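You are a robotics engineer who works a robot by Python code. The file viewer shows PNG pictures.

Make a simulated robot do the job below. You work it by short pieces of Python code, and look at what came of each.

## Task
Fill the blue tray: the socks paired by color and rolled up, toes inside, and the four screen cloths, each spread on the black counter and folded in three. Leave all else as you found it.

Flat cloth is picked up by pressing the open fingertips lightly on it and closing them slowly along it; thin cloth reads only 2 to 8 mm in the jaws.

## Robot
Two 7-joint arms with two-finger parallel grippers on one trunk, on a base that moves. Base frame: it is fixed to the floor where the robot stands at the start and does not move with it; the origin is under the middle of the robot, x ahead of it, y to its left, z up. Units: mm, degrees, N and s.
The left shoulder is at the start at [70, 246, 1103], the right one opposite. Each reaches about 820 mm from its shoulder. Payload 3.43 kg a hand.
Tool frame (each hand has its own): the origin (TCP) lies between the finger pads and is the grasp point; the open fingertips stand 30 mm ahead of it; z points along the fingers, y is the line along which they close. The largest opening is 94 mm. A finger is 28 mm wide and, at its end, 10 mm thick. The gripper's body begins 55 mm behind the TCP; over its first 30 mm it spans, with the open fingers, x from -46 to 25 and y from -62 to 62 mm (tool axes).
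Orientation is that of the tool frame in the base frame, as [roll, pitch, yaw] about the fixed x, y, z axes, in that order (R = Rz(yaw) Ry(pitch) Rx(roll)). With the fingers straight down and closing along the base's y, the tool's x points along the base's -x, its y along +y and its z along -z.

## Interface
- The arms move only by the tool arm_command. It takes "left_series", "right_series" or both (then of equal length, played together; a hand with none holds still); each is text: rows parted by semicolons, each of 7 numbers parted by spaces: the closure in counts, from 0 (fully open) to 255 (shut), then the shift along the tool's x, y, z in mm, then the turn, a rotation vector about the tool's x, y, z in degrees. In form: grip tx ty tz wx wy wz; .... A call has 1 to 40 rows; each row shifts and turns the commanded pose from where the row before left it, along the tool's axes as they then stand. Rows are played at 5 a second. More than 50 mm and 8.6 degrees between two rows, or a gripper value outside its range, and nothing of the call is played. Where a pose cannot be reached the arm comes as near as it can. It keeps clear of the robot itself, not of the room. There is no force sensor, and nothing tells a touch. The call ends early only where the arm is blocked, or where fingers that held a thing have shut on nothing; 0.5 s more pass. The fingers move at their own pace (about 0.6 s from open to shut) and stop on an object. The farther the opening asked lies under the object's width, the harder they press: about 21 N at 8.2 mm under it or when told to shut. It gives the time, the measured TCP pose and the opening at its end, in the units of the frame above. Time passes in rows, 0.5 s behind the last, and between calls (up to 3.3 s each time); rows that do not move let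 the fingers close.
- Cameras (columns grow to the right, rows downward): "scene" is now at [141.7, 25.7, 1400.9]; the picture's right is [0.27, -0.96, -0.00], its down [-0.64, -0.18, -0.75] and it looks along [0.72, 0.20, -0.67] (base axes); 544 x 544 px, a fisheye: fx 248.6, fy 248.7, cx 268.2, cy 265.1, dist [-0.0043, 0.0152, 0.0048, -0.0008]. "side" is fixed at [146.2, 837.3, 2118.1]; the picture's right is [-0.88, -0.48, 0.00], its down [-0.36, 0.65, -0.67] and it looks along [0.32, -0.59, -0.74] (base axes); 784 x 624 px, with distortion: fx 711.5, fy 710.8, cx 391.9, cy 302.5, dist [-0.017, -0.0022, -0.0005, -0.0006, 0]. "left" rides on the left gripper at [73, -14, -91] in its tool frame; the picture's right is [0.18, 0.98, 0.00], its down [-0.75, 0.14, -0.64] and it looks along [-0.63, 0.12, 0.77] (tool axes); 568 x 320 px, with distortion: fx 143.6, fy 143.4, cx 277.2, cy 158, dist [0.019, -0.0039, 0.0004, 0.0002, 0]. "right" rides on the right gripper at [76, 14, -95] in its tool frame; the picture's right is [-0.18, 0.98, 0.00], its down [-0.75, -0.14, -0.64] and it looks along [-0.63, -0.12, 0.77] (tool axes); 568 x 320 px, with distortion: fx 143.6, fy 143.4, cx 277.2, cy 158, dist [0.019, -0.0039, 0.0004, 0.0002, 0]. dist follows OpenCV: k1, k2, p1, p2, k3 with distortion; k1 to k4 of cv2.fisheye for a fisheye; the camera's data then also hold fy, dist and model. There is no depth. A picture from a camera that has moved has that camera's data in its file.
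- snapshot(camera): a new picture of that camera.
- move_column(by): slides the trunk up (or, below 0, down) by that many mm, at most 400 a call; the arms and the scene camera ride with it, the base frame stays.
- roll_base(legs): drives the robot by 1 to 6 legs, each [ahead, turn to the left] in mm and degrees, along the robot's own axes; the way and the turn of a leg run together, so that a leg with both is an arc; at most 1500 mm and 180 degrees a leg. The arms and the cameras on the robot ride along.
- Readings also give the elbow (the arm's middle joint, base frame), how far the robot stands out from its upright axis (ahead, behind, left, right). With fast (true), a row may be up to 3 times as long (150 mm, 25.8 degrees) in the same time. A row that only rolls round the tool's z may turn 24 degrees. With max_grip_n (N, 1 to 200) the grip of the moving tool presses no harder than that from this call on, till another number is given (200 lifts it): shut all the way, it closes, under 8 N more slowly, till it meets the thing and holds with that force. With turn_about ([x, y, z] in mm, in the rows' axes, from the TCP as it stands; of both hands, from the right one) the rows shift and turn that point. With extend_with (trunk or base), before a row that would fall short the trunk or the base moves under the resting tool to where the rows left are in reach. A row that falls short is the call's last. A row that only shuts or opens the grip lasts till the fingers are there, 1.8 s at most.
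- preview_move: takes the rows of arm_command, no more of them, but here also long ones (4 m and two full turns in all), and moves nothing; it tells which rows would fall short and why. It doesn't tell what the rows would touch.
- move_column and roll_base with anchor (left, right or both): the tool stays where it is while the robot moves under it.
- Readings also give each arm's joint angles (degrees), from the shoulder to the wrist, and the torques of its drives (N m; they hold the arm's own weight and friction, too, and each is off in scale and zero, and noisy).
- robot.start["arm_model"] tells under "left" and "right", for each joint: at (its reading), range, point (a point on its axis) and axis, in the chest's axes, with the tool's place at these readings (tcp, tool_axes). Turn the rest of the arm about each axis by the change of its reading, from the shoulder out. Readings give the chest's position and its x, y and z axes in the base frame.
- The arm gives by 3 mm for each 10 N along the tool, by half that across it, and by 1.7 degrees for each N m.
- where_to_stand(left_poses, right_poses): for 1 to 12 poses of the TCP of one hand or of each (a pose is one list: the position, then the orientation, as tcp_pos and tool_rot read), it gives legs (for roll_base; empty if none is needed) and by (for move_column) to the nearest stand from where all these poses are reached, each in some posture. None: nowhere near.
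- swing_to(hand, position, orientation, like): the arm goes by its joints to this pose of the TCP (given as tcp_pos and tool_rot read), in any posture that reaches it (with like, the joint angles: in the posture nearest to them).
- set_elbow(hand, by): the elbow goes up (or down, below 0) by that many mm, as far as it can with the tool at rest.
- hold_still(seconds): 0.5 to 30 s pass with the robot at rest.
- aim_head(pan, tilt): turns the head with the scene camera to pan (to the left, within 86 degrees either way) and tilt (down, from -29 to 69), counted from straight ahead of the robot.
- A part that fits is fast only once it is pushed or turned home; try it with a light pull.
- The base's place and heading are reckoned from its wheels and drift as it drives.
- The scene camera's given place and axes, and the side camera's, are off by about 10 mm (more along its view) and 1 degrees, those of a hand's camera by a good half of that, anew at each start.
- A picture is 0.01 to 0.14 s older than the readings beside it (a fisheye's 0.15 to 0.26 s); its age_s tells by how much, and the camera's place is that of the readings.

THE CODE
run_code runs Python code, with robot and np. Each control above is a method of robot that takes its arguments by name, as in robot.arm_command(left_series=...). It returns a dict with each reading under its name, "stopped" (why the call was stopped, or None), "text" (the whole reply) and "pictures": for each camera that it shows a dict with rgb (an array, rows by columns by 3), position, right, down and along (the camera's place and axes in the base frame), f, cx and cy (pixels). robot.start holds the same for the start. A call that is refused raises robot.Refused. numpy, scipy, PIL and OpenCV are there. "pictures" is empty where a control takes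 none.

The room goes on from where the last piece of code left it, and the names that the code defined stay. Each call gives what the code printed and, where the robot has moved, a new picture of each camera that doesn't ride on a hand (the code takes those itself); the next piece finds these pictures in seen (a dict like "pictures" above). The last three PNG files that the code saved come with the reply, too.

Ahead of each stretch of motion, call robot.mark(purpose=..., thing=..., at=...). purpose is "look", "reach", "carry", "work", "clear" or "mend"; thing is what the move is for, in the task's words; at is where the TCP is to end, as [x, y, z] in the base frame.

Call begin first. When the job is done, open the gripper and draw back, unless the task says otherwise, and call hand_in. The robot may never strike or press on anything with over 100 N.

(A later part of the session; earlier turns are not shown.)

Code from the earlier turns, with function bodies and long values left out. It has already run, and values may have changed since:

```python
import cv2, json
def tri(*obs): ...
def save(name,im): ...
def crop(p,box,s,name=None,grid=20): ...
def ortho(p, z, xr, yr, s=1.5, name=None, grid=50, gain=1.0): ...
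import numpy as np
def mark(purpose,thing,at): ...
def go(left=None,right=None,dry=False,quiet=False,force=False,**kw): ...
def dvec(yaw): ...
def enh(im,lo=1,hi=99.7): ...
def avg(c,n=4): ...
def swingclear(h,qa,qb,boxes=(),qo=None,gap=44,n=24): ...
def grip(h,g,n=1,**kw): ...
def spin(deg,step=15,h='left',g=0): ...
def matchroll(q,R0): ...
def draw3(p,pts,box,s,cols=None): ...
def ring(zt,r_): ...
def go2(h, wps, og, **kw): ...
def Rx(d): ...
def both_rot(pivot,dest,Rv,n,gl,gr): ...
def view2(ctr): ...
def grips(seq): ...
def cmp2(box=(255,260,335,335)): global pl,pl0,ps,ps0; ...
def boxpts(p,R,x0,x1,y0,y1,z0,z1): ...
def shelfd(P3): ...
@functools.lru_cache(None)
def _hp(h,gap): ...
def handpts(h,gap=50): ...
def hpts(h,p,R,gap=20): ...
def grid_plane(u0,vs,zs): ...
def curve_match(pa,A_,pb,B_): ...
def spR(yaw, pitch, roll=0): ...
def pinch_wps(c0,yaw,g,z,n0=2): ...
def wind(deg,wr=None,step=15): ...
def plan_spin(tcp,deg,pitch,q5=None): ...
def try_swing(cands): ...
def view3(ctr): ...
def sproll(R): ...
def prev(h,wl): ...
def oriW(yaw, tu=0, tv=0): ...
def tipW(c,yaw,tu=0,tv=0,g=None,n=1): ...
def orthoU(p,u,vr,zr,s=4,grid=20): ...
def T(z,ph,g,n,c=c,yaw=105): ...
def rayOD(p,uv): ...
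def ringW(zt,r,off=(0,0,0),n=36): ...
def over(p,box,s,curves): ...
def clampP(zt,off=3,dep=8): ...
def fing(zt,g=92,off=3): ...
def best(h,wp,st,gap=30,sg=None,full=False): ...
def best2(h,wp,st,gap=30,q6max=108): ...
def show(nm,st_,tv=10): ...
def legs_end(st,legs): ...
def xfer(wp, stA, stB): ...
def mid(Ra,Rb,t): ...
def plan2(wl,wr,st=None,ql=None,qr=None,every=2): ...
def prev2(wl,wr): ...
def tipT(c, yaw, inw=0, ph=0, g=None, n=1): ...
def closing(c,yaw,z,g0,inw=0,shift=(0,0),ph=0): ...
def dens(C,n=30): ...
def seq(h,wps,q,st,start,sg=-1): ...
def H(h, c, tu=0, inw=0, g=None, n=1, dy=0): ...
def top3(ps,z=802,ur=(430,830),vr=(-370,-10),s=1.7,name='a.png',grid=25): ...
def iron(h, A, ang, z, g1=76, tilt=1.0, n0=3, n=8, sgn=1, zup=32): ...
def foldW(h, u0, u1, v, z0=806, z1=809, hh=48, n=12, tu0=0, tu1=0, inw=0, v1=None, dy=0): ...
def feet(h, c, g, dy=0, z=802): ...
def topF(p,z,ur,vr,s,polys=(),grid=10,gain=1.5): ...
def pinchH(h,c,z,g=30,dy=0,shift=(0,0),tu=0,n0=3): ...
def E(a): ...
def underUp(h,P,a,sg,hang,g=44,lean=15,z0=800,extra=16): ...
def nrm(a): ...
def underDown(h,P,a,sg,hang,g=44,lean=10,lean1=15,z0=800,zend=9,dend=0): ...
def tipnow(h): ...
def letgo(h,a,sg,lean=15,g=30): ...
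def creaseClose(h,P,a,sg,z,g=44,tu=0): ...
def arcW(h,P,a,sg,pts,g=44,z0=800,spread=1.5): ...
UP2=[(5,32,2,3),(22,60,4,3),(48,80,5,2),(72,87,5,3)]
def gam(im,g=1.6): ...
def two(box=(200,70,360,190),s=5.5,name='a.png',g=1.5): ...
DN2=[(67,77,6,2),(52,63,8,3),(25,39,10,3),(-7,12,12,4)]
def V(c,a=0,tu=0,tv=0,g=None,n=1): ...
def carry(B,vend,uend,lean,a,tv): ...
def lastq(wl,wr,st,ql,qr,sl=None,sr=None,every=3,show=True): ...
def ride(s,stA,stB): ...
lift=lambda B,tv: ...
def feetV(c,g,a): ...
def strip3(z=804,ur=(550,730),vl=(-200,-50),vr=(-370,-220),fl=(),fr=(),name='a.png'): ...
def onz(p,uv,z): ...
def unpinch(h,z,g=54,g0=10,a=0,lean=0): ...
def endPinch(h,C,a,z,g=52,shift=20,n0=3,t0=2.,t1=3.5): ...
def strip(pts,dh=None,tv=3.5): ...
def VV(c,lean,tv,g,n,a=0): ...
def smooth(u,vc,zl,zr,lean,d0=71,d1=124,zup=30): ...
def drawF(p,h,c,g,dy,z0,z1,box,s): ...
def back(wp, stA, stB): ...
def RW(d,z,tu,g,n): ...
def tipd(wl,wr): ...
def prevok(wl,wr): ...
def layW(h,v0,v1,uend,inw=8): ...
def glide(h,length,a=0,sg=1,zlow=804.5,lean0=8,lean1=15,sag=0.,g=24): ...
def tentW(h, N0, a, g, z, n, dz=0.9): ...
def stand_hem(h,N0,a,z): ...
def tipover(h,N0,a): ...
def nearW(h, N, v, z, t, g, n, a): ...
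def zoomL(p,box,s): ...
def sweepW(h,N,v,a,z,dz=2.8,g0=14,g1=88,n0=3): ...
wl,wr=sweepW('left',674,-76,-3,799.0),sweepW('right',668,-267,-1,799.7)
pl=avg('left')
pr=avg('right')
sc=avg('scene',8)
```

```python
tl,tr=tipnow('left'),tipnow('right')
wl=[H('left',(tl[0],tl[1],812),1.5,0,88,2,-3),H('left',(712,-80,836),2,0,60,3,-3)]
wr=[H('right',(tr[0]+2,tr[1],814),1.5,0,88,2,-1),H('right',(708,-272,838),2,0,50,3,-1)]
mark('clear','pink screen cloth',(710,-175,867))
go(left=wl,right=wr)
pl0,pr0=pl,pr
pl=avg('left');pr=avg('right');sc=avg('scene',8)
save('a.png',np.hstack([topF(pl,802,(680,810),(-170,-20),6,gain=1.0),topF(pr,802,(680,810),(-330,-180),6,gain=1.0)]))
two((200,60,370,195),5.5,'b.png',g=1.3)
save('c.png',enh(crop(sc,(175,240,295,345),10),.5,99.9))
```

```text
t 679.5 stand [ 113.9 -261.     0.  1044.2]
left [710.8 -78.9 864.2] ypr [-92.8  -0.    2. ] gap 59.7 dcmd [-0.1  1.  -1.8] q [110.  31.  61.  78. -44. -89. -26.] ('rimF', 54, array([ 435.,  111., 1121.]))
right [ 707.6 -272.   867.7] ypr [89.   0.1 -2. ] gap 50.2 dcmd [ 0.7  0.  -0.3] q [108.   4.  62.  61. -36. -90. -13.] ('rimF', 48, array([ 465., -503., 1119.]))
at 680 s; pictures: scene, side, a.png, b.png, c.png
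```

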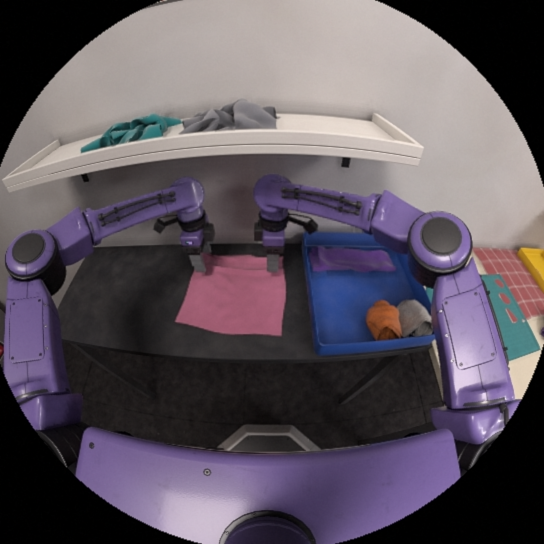

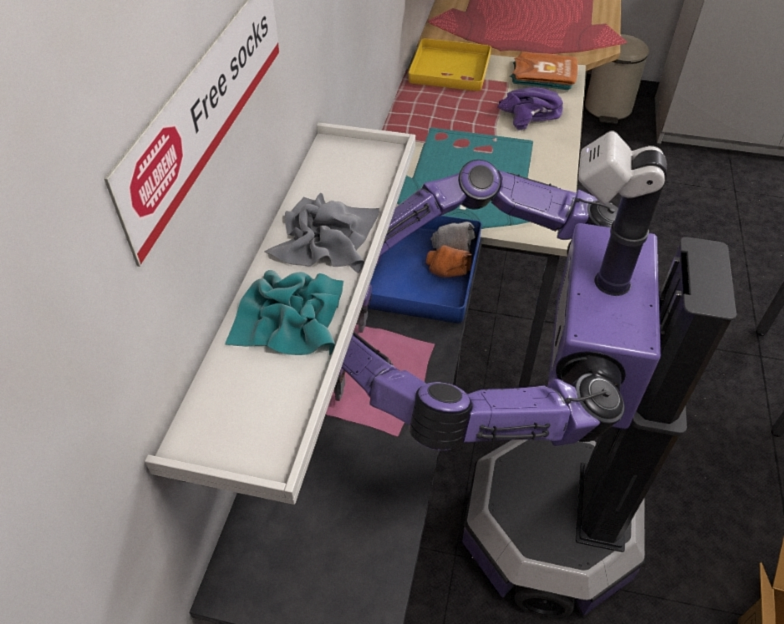

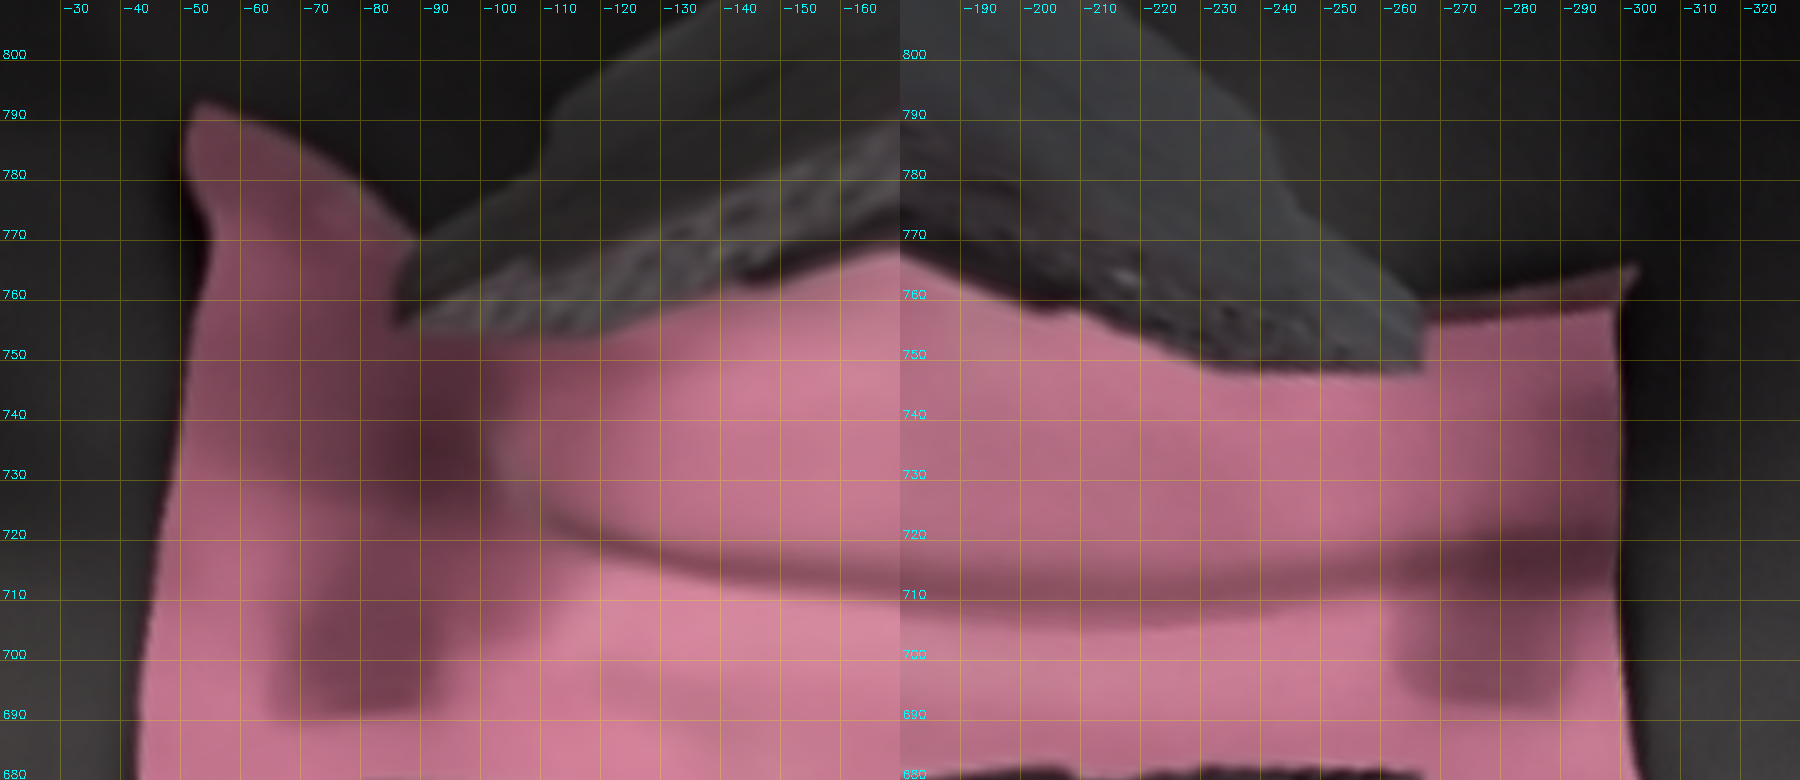

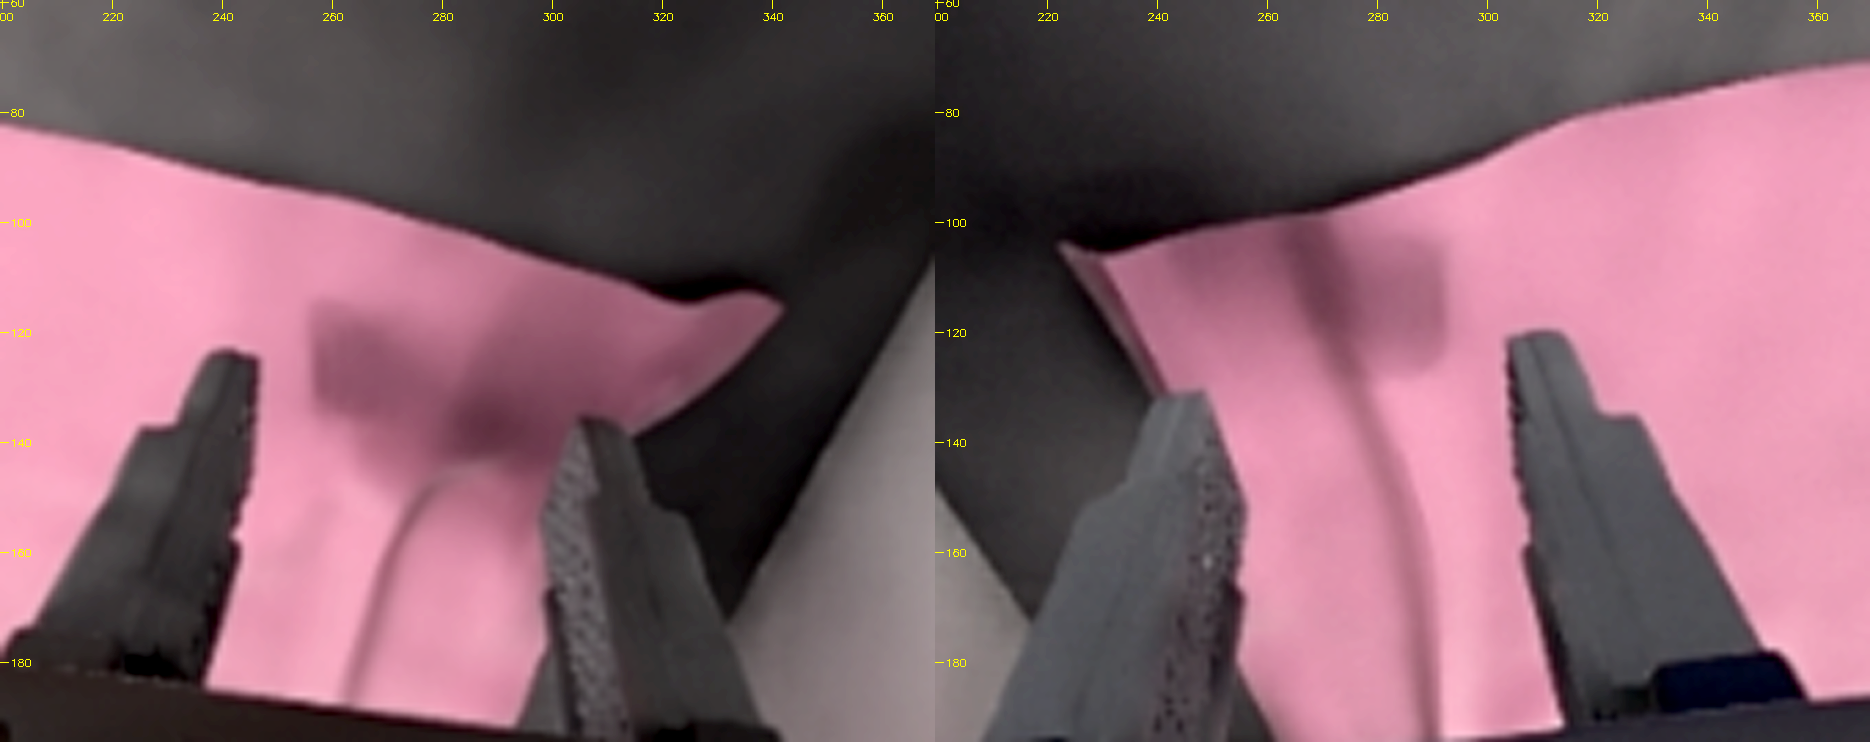

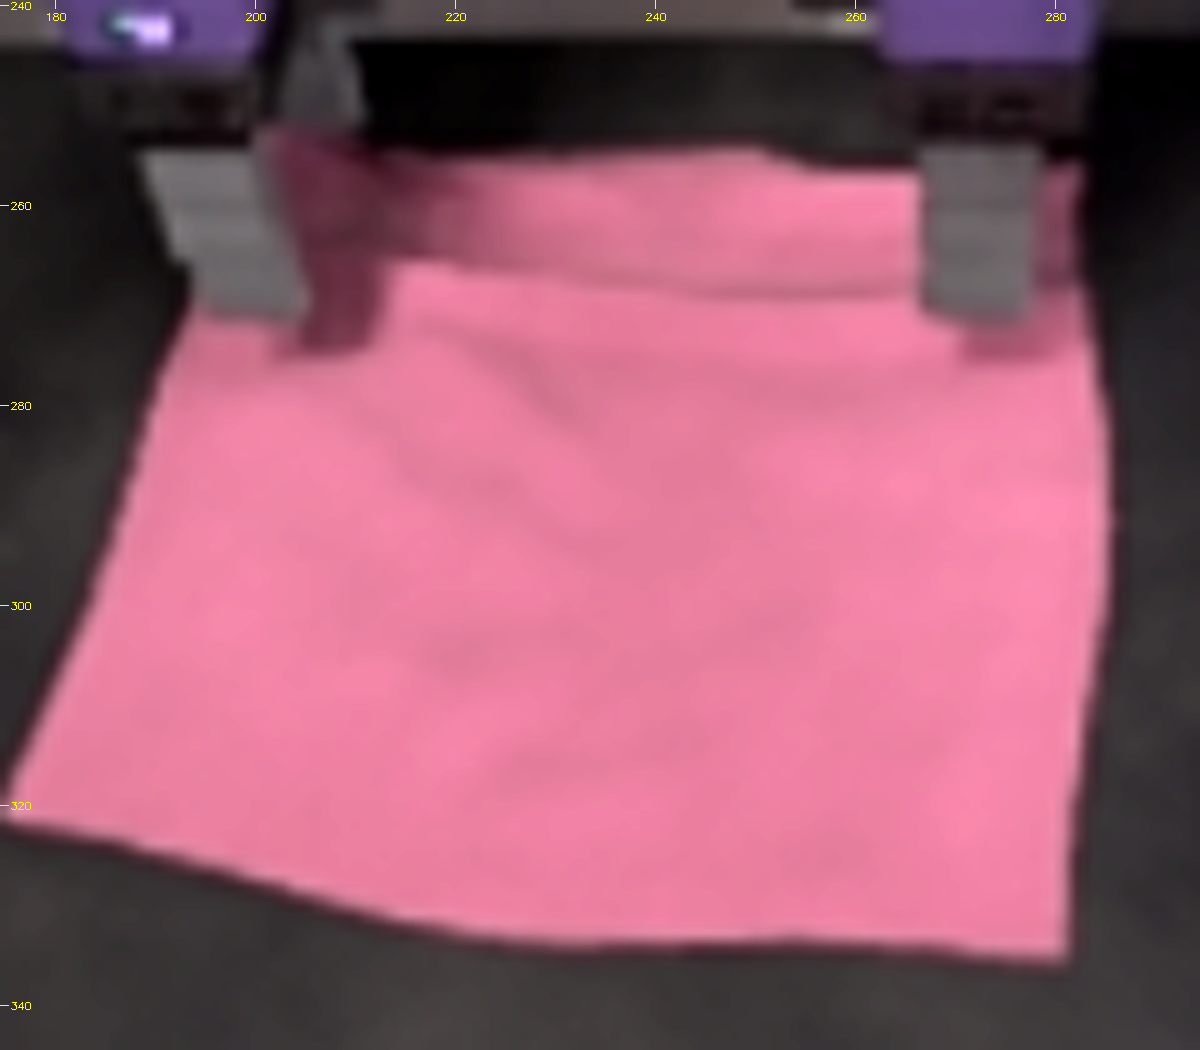

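```python
a1=-4.5; PL,PR=(609,-58),(591,-280)
wl=[H('left',(660,-68,838),1,0,48,3,a1),H('left',(*PL,822),0,0,44,4,a1)]
wr=[H('right',(650,-277,838),1,0,46,3,a1),H('right',(*PR,822),0,0,44,4,a1)]
print(go(left=wl,right=wr,dry=True))
mark('reach','pink screen cloth (first fold line)',(600,-170,830))
go(left=wl,right=wr)
pl=avg('left');pr=avg('right');sc=avg('scene',8)
save('a.png',np.hstack([topF(pl,801,(495,660),(-150,-10),5,feet('left',PL,44,a1),gain=1.0),topF(pr,801,(495,660),(-330,-190),5,feet('right',PR,44,a1),gain=1.0)]))
save('c.png',enh(ortho(sc,801,(480,820),(-330,-10),s=2.6,grid=25),.5,99.9))
```

```text
left step [20.2  0.6] added 0 left rows 7 bad [] clear (('rimF', 53), 0) margin 39.0 J4 maxdq 6.0 qend [117.  46.  57. 105. -49. -87. -17.] elb [ 386.  177. 1129.]
right step [21.9  1.2] added 0 right rows 7 bad [] clear (('rimF', 47), 0) margin 29.0 J2 maxdq 7.0 qend [116.  16.  60.  95. -42. -80.   5.] elb [ 447. -561. 1157.]
True
t 681.4 stand [ 113.5 -260.9    0.  1044.4]
left [608.9 -56.6 851. ] ypr [-94.4  -0.1   0.1] gap 44.8 dcmd [-0.1  1.4 -1. ] q [117.  46.  56. 105. -50. -87. -18.] ('rimF', 82, array([ 385.,  177., 1131.]))
right [ 591.6 -279.5  852. ] ypr [85.4  0.2  0. ] gap 44.0 dcmd [0.6 0.5 0. ] q [117.  15.  59.  95. -41. -79.   4.] ('trayL', 61, array([ 446., -558., 1161.]))
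at 681 s; pictures: scene, side, a.png, c.png
```

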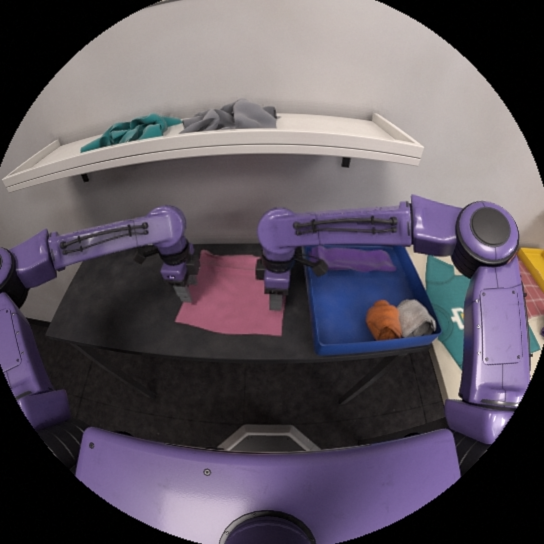

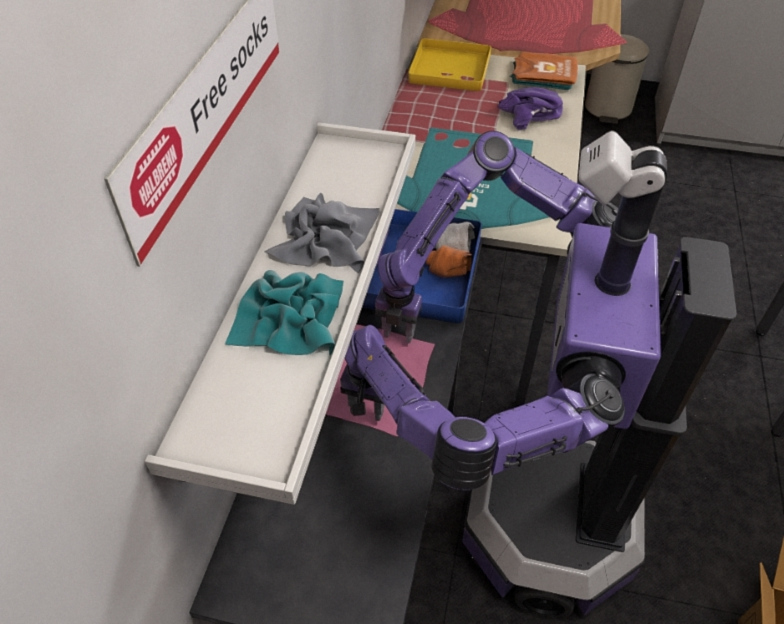

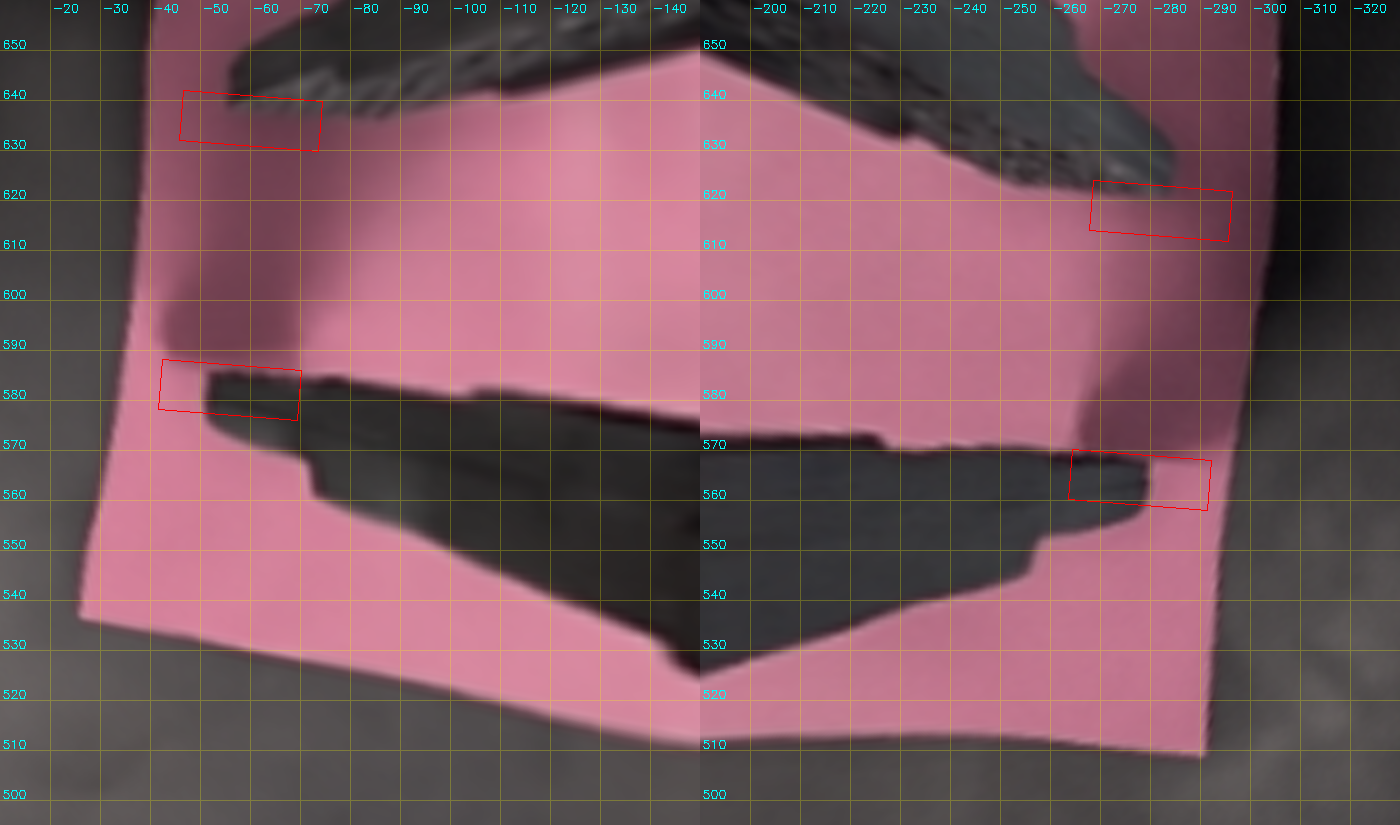

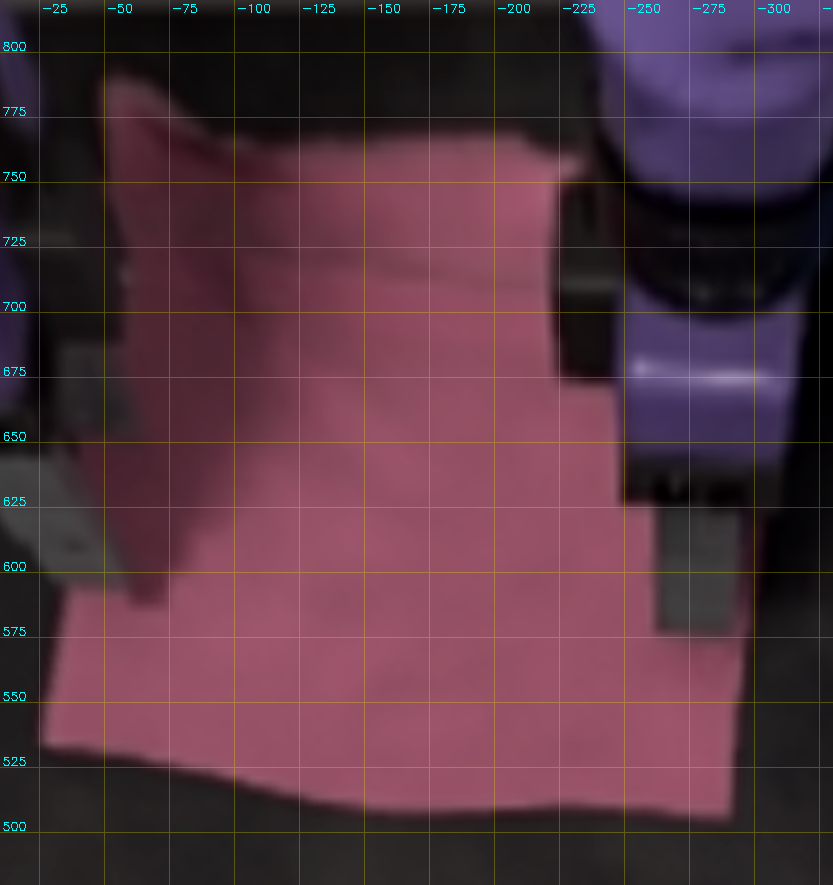

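```python
a1=-5.; PL,PR=(612,-60),(592,-278)
def pinchDown(h,P,a,z,g=44,tu=0): return [H(h,(*P,z+6),tu,0,g,2,a),H(h,(*P,z),tu,0,g,2,a),H(h,(*P,z),tu,0,g,1,a)]
wl=pinchDown('left',PL,a1,799.2)+creaseClose('left',PL,a1,1,799.2)
wr=pinchDown('right',PR,a1,799.4)+creaseClose('right',PR,a1,1,799.4)
mark('work','pink screen cloth (first fold)',(622,-170,830))
go(left=wl,right=wr)
pl=avg('left');pr=avg('right')
two((200,70,360,190),5.5,'a.png',g=1.3)
wl=underUp('left',PL,a1,1,62,lean=10)+underDown('left',PL,a1,1,62,dend=-12,zend=10)
wr=underUp('right',PR,a1,1,62,lean=10)+underDown('right',PR,a1,1,62,dend=-12,zend=9)
print(go(left=wl,right=wr,dry=True))
```

```text
t 685.5 stand [ 113.1 -261.     0.  1044.4]
left [632.9 -60.7 831. ] ypr [-94.9   0.1   0.1] gap 2.4 dcmd [ 0.   1.1 -0.4] q [114.  42.  56.  99. -50. -84. -22.] ('top', 83, array([ 401.,  161., 1123.]))
right [ 613.  -279.2  831.6] ypr [85.  -0.2 -0.1] gap 2.4 dcmd [0.1 0.7 0. ] q [114.  13.  58.  89. -42. -78.   1.] ('trayL', 56, array([ 453., -546., 1146.]))
left step [15.2  1.3] added 0 left rows 23 bad [] clear (('shelf', 27), 9) margin 28.0 J4 maxdq 4.0 qend [115.  53.  58. 116. -73. -76. -11.] elb [ 367.  200. 1114.]
right step [15.2  1.3] added 0 right rows 23 bad [] clear (('rimF', 20), 9) margin 33.0 J2 maxdq 3.0 qend [124.  12.  53. 104. -60. -65.  15.] elb [ 433. -543. 1189.]
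True
at 686 s; pictures: scene, side, a.png
```

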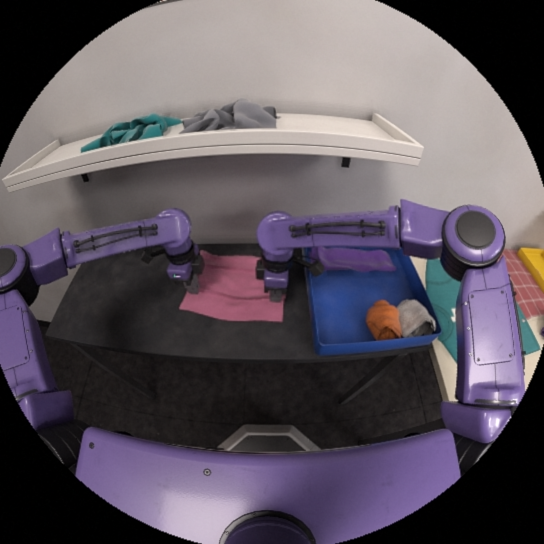

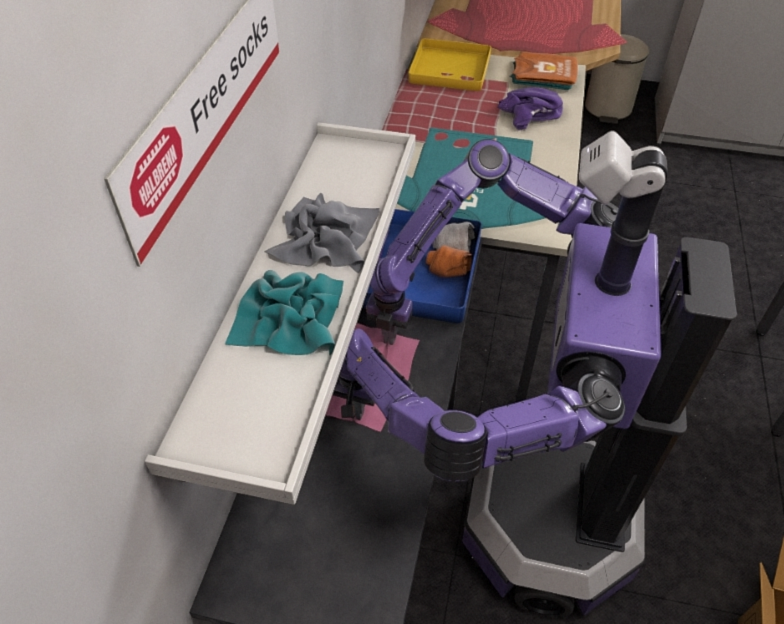

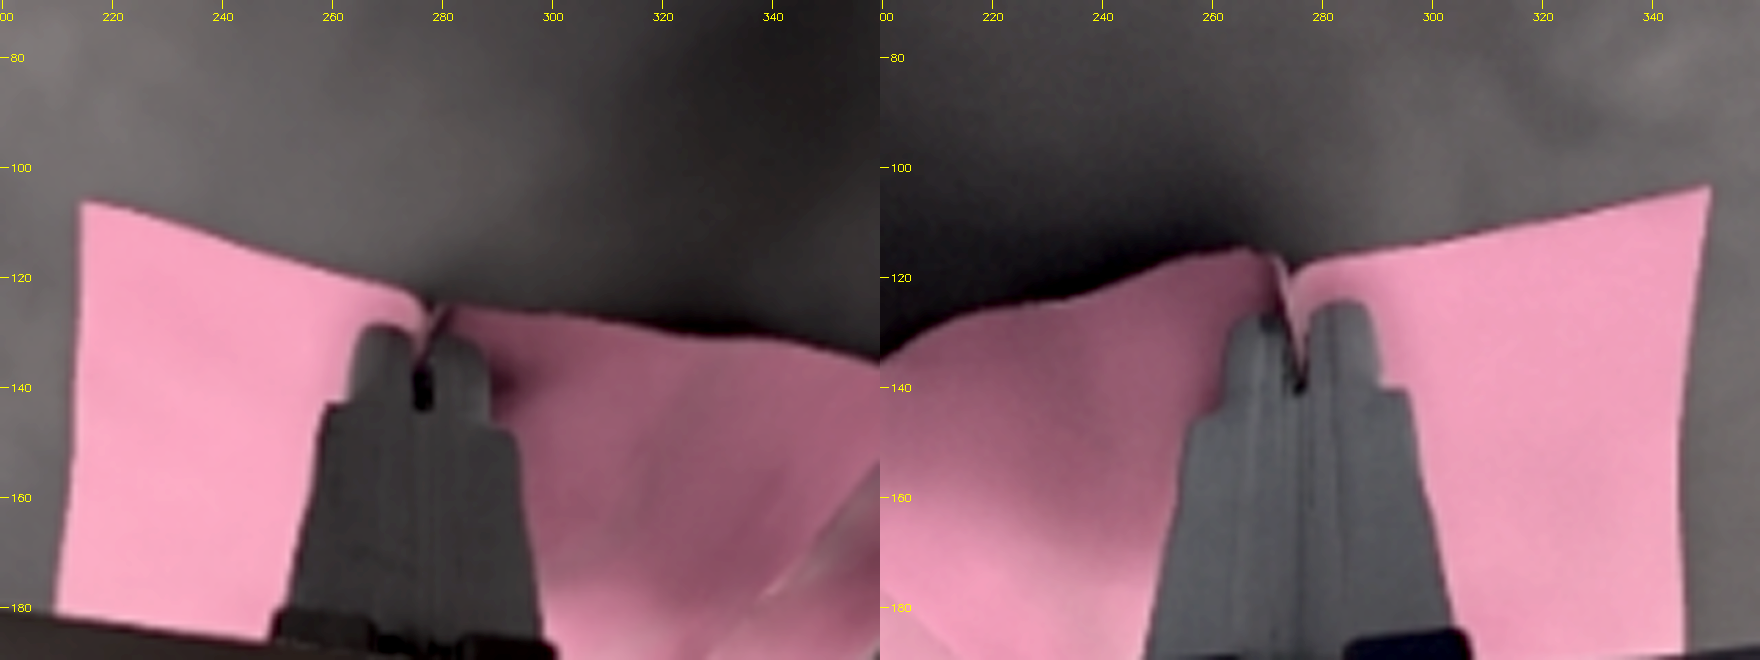

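```python
wl=underUp('left',PL,a1,1,64,lean=10)+underDown('left',PL,a1,1,64,dend=-14,zend=10)
wr=underUp('right',PR,a1,1,64,lean=10)+underDown('right',PR,a1,1,64,dend=-12,zend=9)
go(left=wl,right=wr)
pl=avg('left');pr=avg('right');sc=avg('scene',8)
two((170,60,390,200),4.2,'a.png',g=1.3)
save('c.png',enh(ortho(sc,801,(540,820),(-330,-10),s=2.8,grid=25),.5,99.9))
```

```text
t 690.6 stand [ 113.5 -260.9    0.  1043.8]
left [611.6 -59.3 837.7] ypr [-95.   -0.2  14.9] gap 2.4 dcmd [ 0.3  0.6 -1.3] q [118.  52.  55. 116. -72. -74. -12.] ('top', 75, array([ 367.,  198., 1122.]))
right [ 593.7 -277.9  837.3] ypr [ 84.9   0.2 -14.7] gap 2.4 dcmd [ 0.5  0.2 -0.7] q [122.  13.  54. 104. -61. -67.  16.] ('trayL', 55, array([ 437., -549., 1181.]))
at 691 s; pictures: scene, side, a.png, c.png
```

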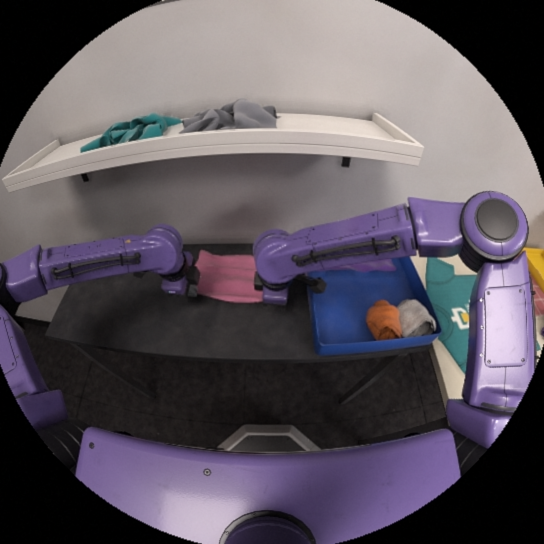

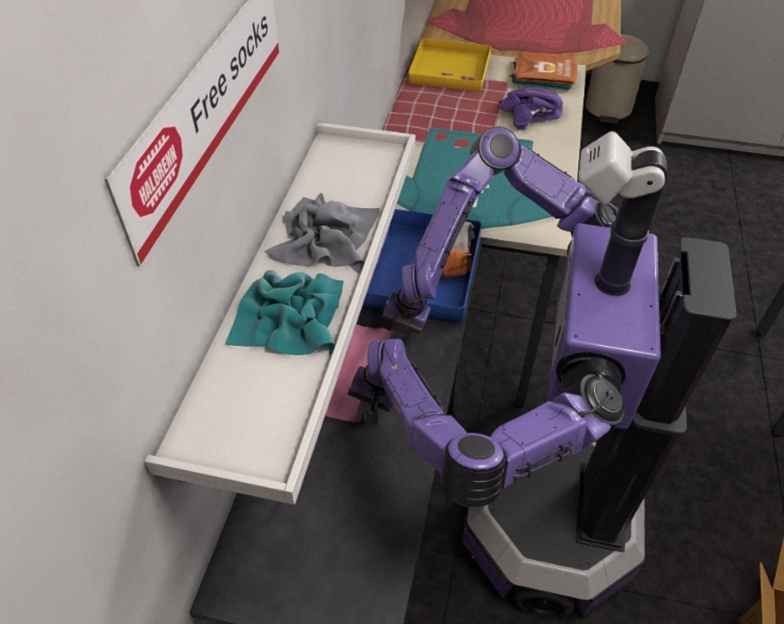

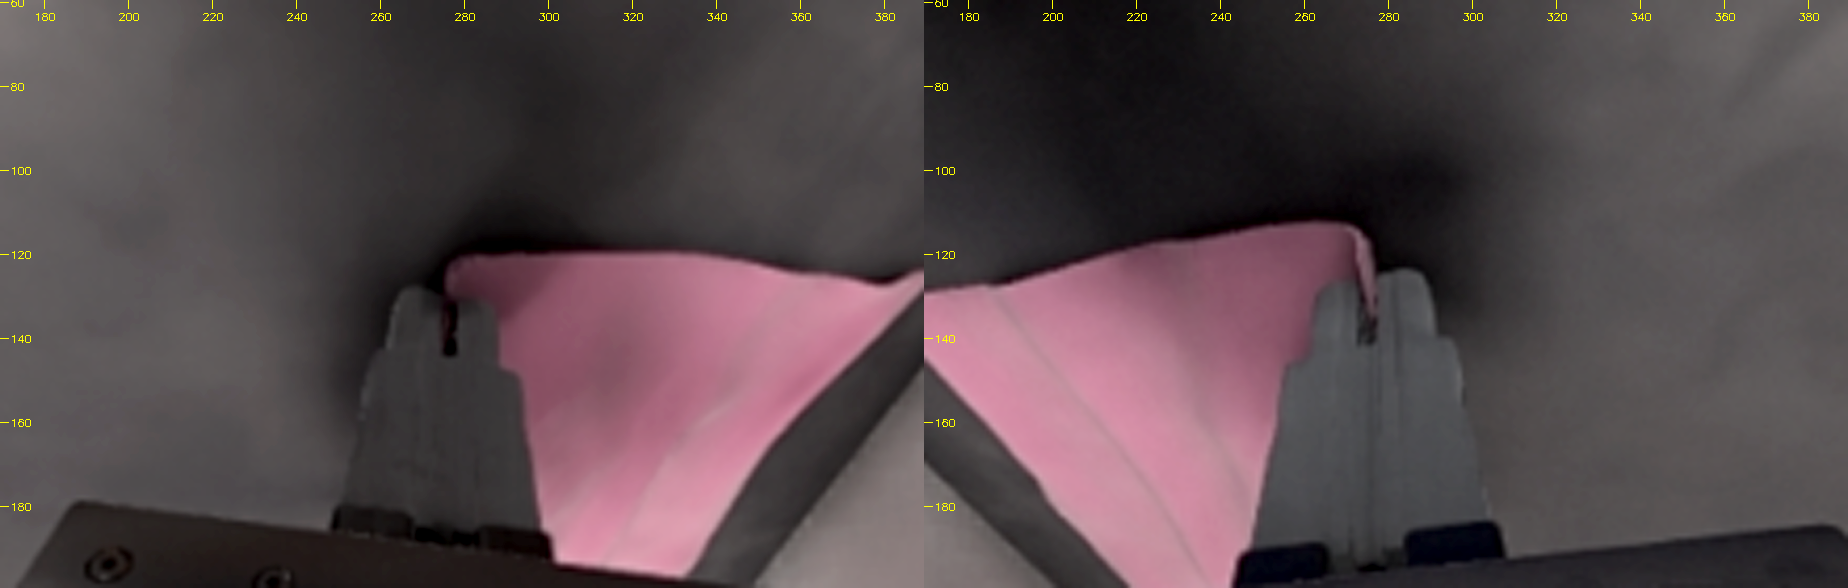

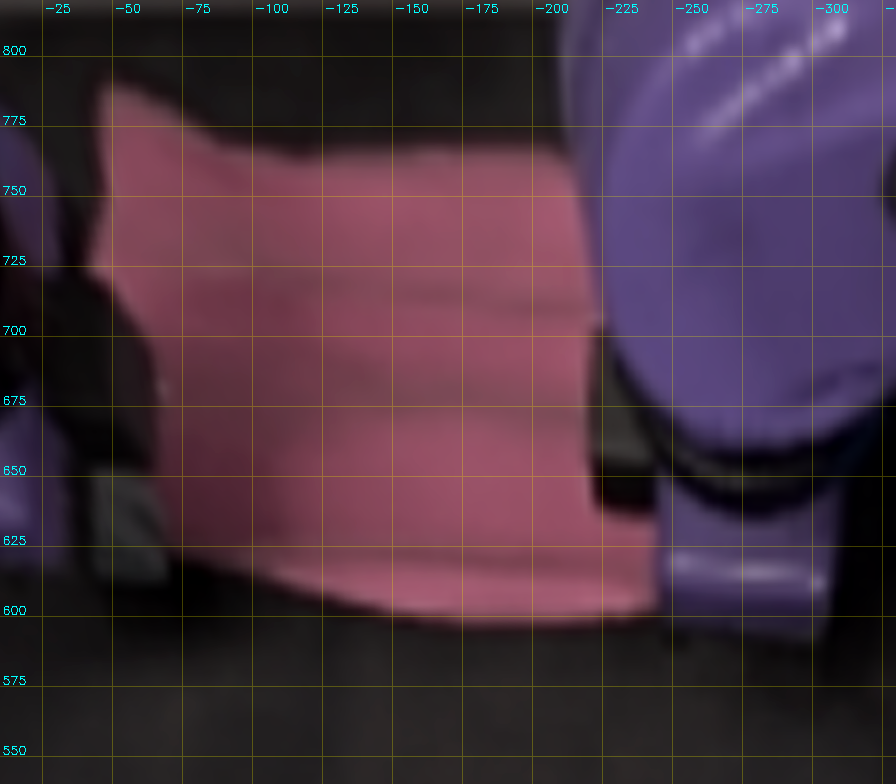

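```python
a2=-4.5; QL,QR=(698,-68),(679,-279)
wl=letgo('left',a1,1)+[H('left',(655,-65,838),-1,0,44,3,a2),H('left',(*QL,824),-1.8,0,46,3,a2)]
wr=letgo('right',a1,1)+[H('right',(636,-279,838),-1,0,44,3,a2),H('right',(*QR,824),-1.8,0,46,3,a2)]
print(go(left=wl,right=wr,dry=True))
mark('reach','pink screen cloth (second fold line)',(688,-173,830))
go(left=wl,right=wr)
pl=avg('left');pr=avg('right');sc=avg('scene',8)
save('a.png',np.hstack([topF(pl,802,(570,810),(-150,-10),4.2,feet('left',QL,46,a2),gain=1.0),topF(pr,802,(570,810),(-330,-190),4.2,feet('right',QR,46,a2),gain=1.0)]))
save('c.png',enh(ortho(sc,801,(540,820),(-330,-10),s=2.8,grid=25),.5,99.9))
```

```text
left step [21.7  3.8] added 0 left rows 13 bad [] clear (('rimF', 61), 10) margin 28.0 J4 maxdq 7.0 qend [106.  33.  65.  77. -43. -95. -26.] elb [ 434.  120. 1104.]
right step [21.1  3.8] added 0 right rows 13 bad [] clear (('rimF', 51), 9) margin 31.0 J2 maxdq 7.0 qend [107.   8.  63.  68. -36. -91.  -7.] elb [ 465. -521. 1118.]
True
t 693.7 stand [ 113.2 -261.1    0.  1044.5]
left [698.1 -67.3 852.8] ypr [-94.6   0.1  -1.7] gap 44.3 dcmd [-0.8  0.8 -1.2] q [110.  31.  59.  78. -40. -91. -29.] ('rimF', 61, array([ 432.,  115., 1120.]))
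right [ 679.6 -278.9  853.3] ypr [85.7 -0.1  1.9] gap 44.3 dcmd [-0.3  0.2 -0.7] q [108.   7.  61.  68. -34. -89.  -8.] ('rimF', 56, array([ 463., -517., 1123.]))
at 694 s; pictures: scene, side, a.png, c.png
```

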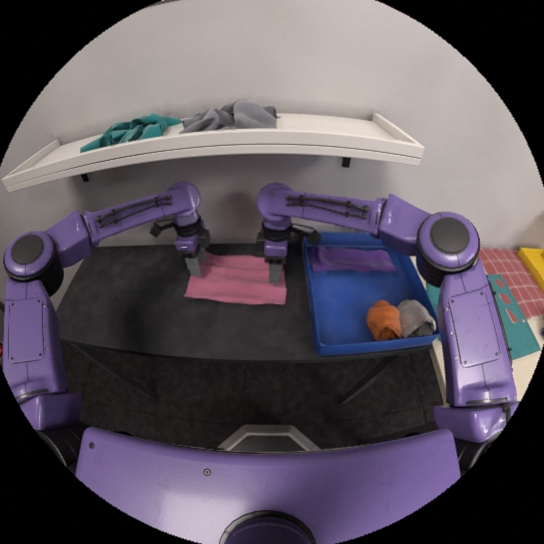

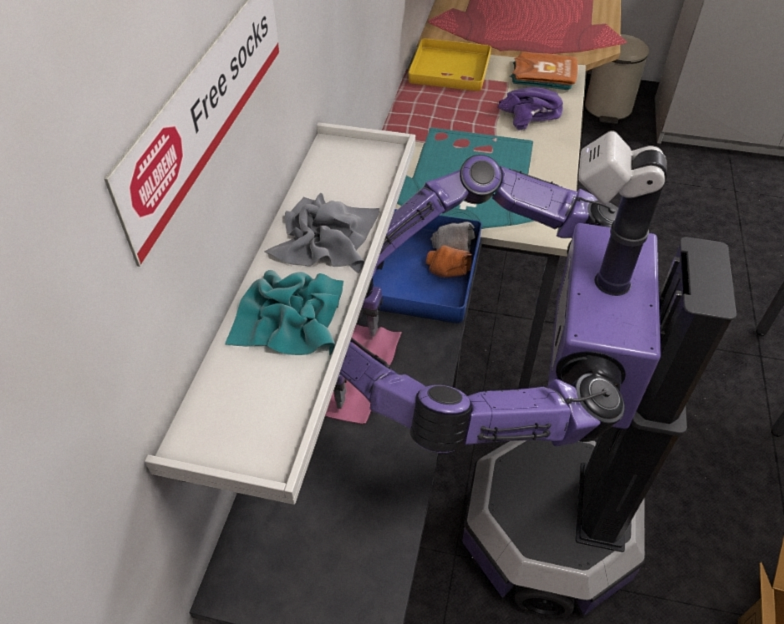

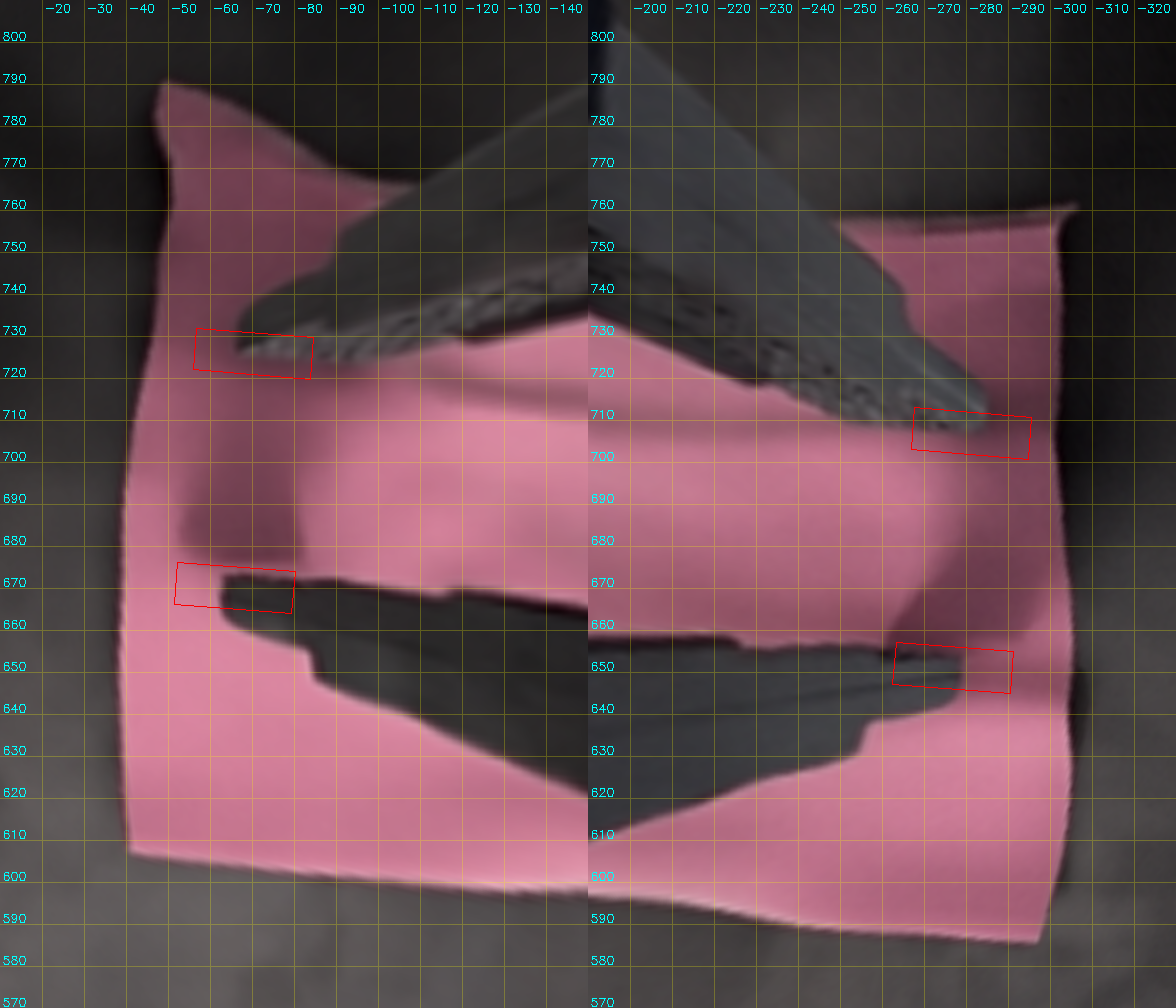

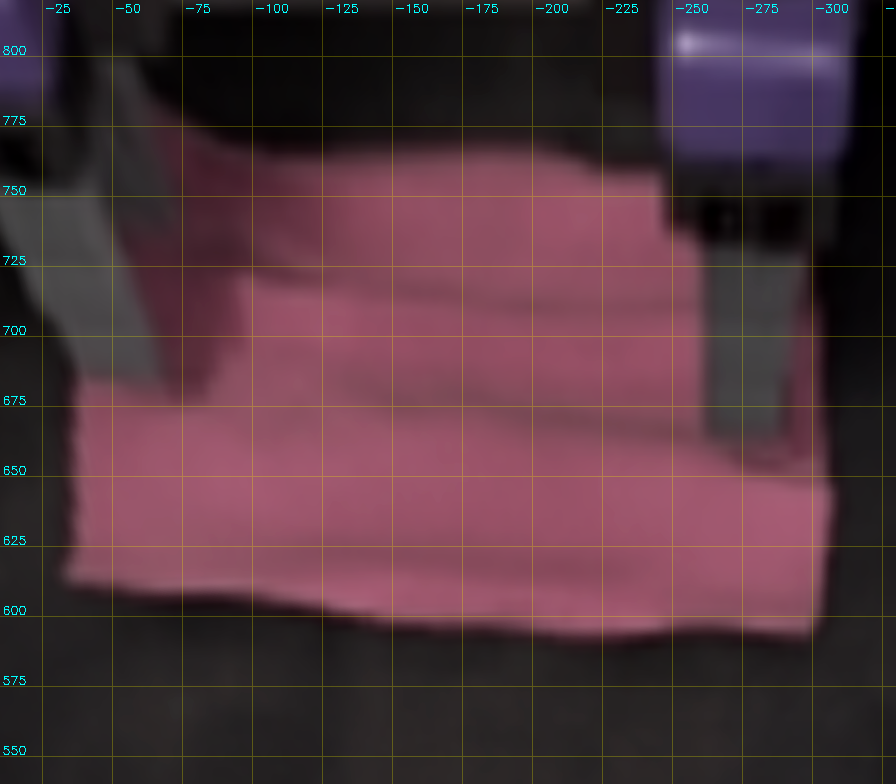

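```python
QL,QR=(697,-65),(678,-280); a2=-4.8
wl=pinchDown('left',QL,a2,800.2,46,-1.8)+creaseClose('left',QL,a2,-1,800.2,46,-1.8)
wr=pinchDown('right',QR,a2,800.6,46,-1.8)+creaseClose('right',QR,a2,-1,800.6,46,-1.8)
mark('work','pink screen cloth (second fold)',(666,-172,831))
go(left=wl,right=wr)
pl=avg('left');pr=avg('right')
two((190,70,370,190),5,'a.png',g=1.3)
print(UP2,DN2)
wl=arcW('left',QL,a2,-1,UP2+DN2,46); wr=arcW('right',QR,a2,-1,UP2+DN2,46)
print(go(left=wl,right=wr,dry=True))
```

```text
t 698.0 stand [ 1.135e+02 -2.611e+02  1.000e-01  1.045e+03]
left [676.  -62.8 831.7] ypr [-94.8  -0.   -2.1] gap 2.4 dcmd [-0.1  0.4 -0.7] q [110.  35.  58.  84. -44. -88. -27.] ('rimF', 78, array([ 425.,  131., 1115.]))
right [ 657.6 -277.9  833.2] ypr [85.2 -0.2  1.8] gap 3.8 dcmd [0.6 0.3 0.4] q [109.   9.  60.  75. -38. -85.  -5.] ('trayL', 58, array([ 463., -528., 1123.]))
[(5, 32, 2, 3), (22, 60, 4, 3), (48, 80, 5, 2), (72, 87, 5, 3)] [(67, 77, 6, 2), (52, 63, 8, 3), (25, 39, 10, 3), (-7, 12, 12, 4)]
left step [16.7  0.7] added 0 left rows 23 bad [] clear (('shelf', 17), 10) margin 43.0 J4 maxdq 4.0 qend [111.  25.  51.  69. -25. -97. -34.] elb [ 445.   85. 1125.]
right step [16.7  0.7] added 0 right rows 23 bad [] clear (('rimF', 17), 10) margin 28.0 J2 maxdq 4.0 qend [104.   5.  62.  60. -24. -99.  -9.] elb [ 469. -507. 1102.]
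True
at 698 s; pictures: scene, side, a.png
```

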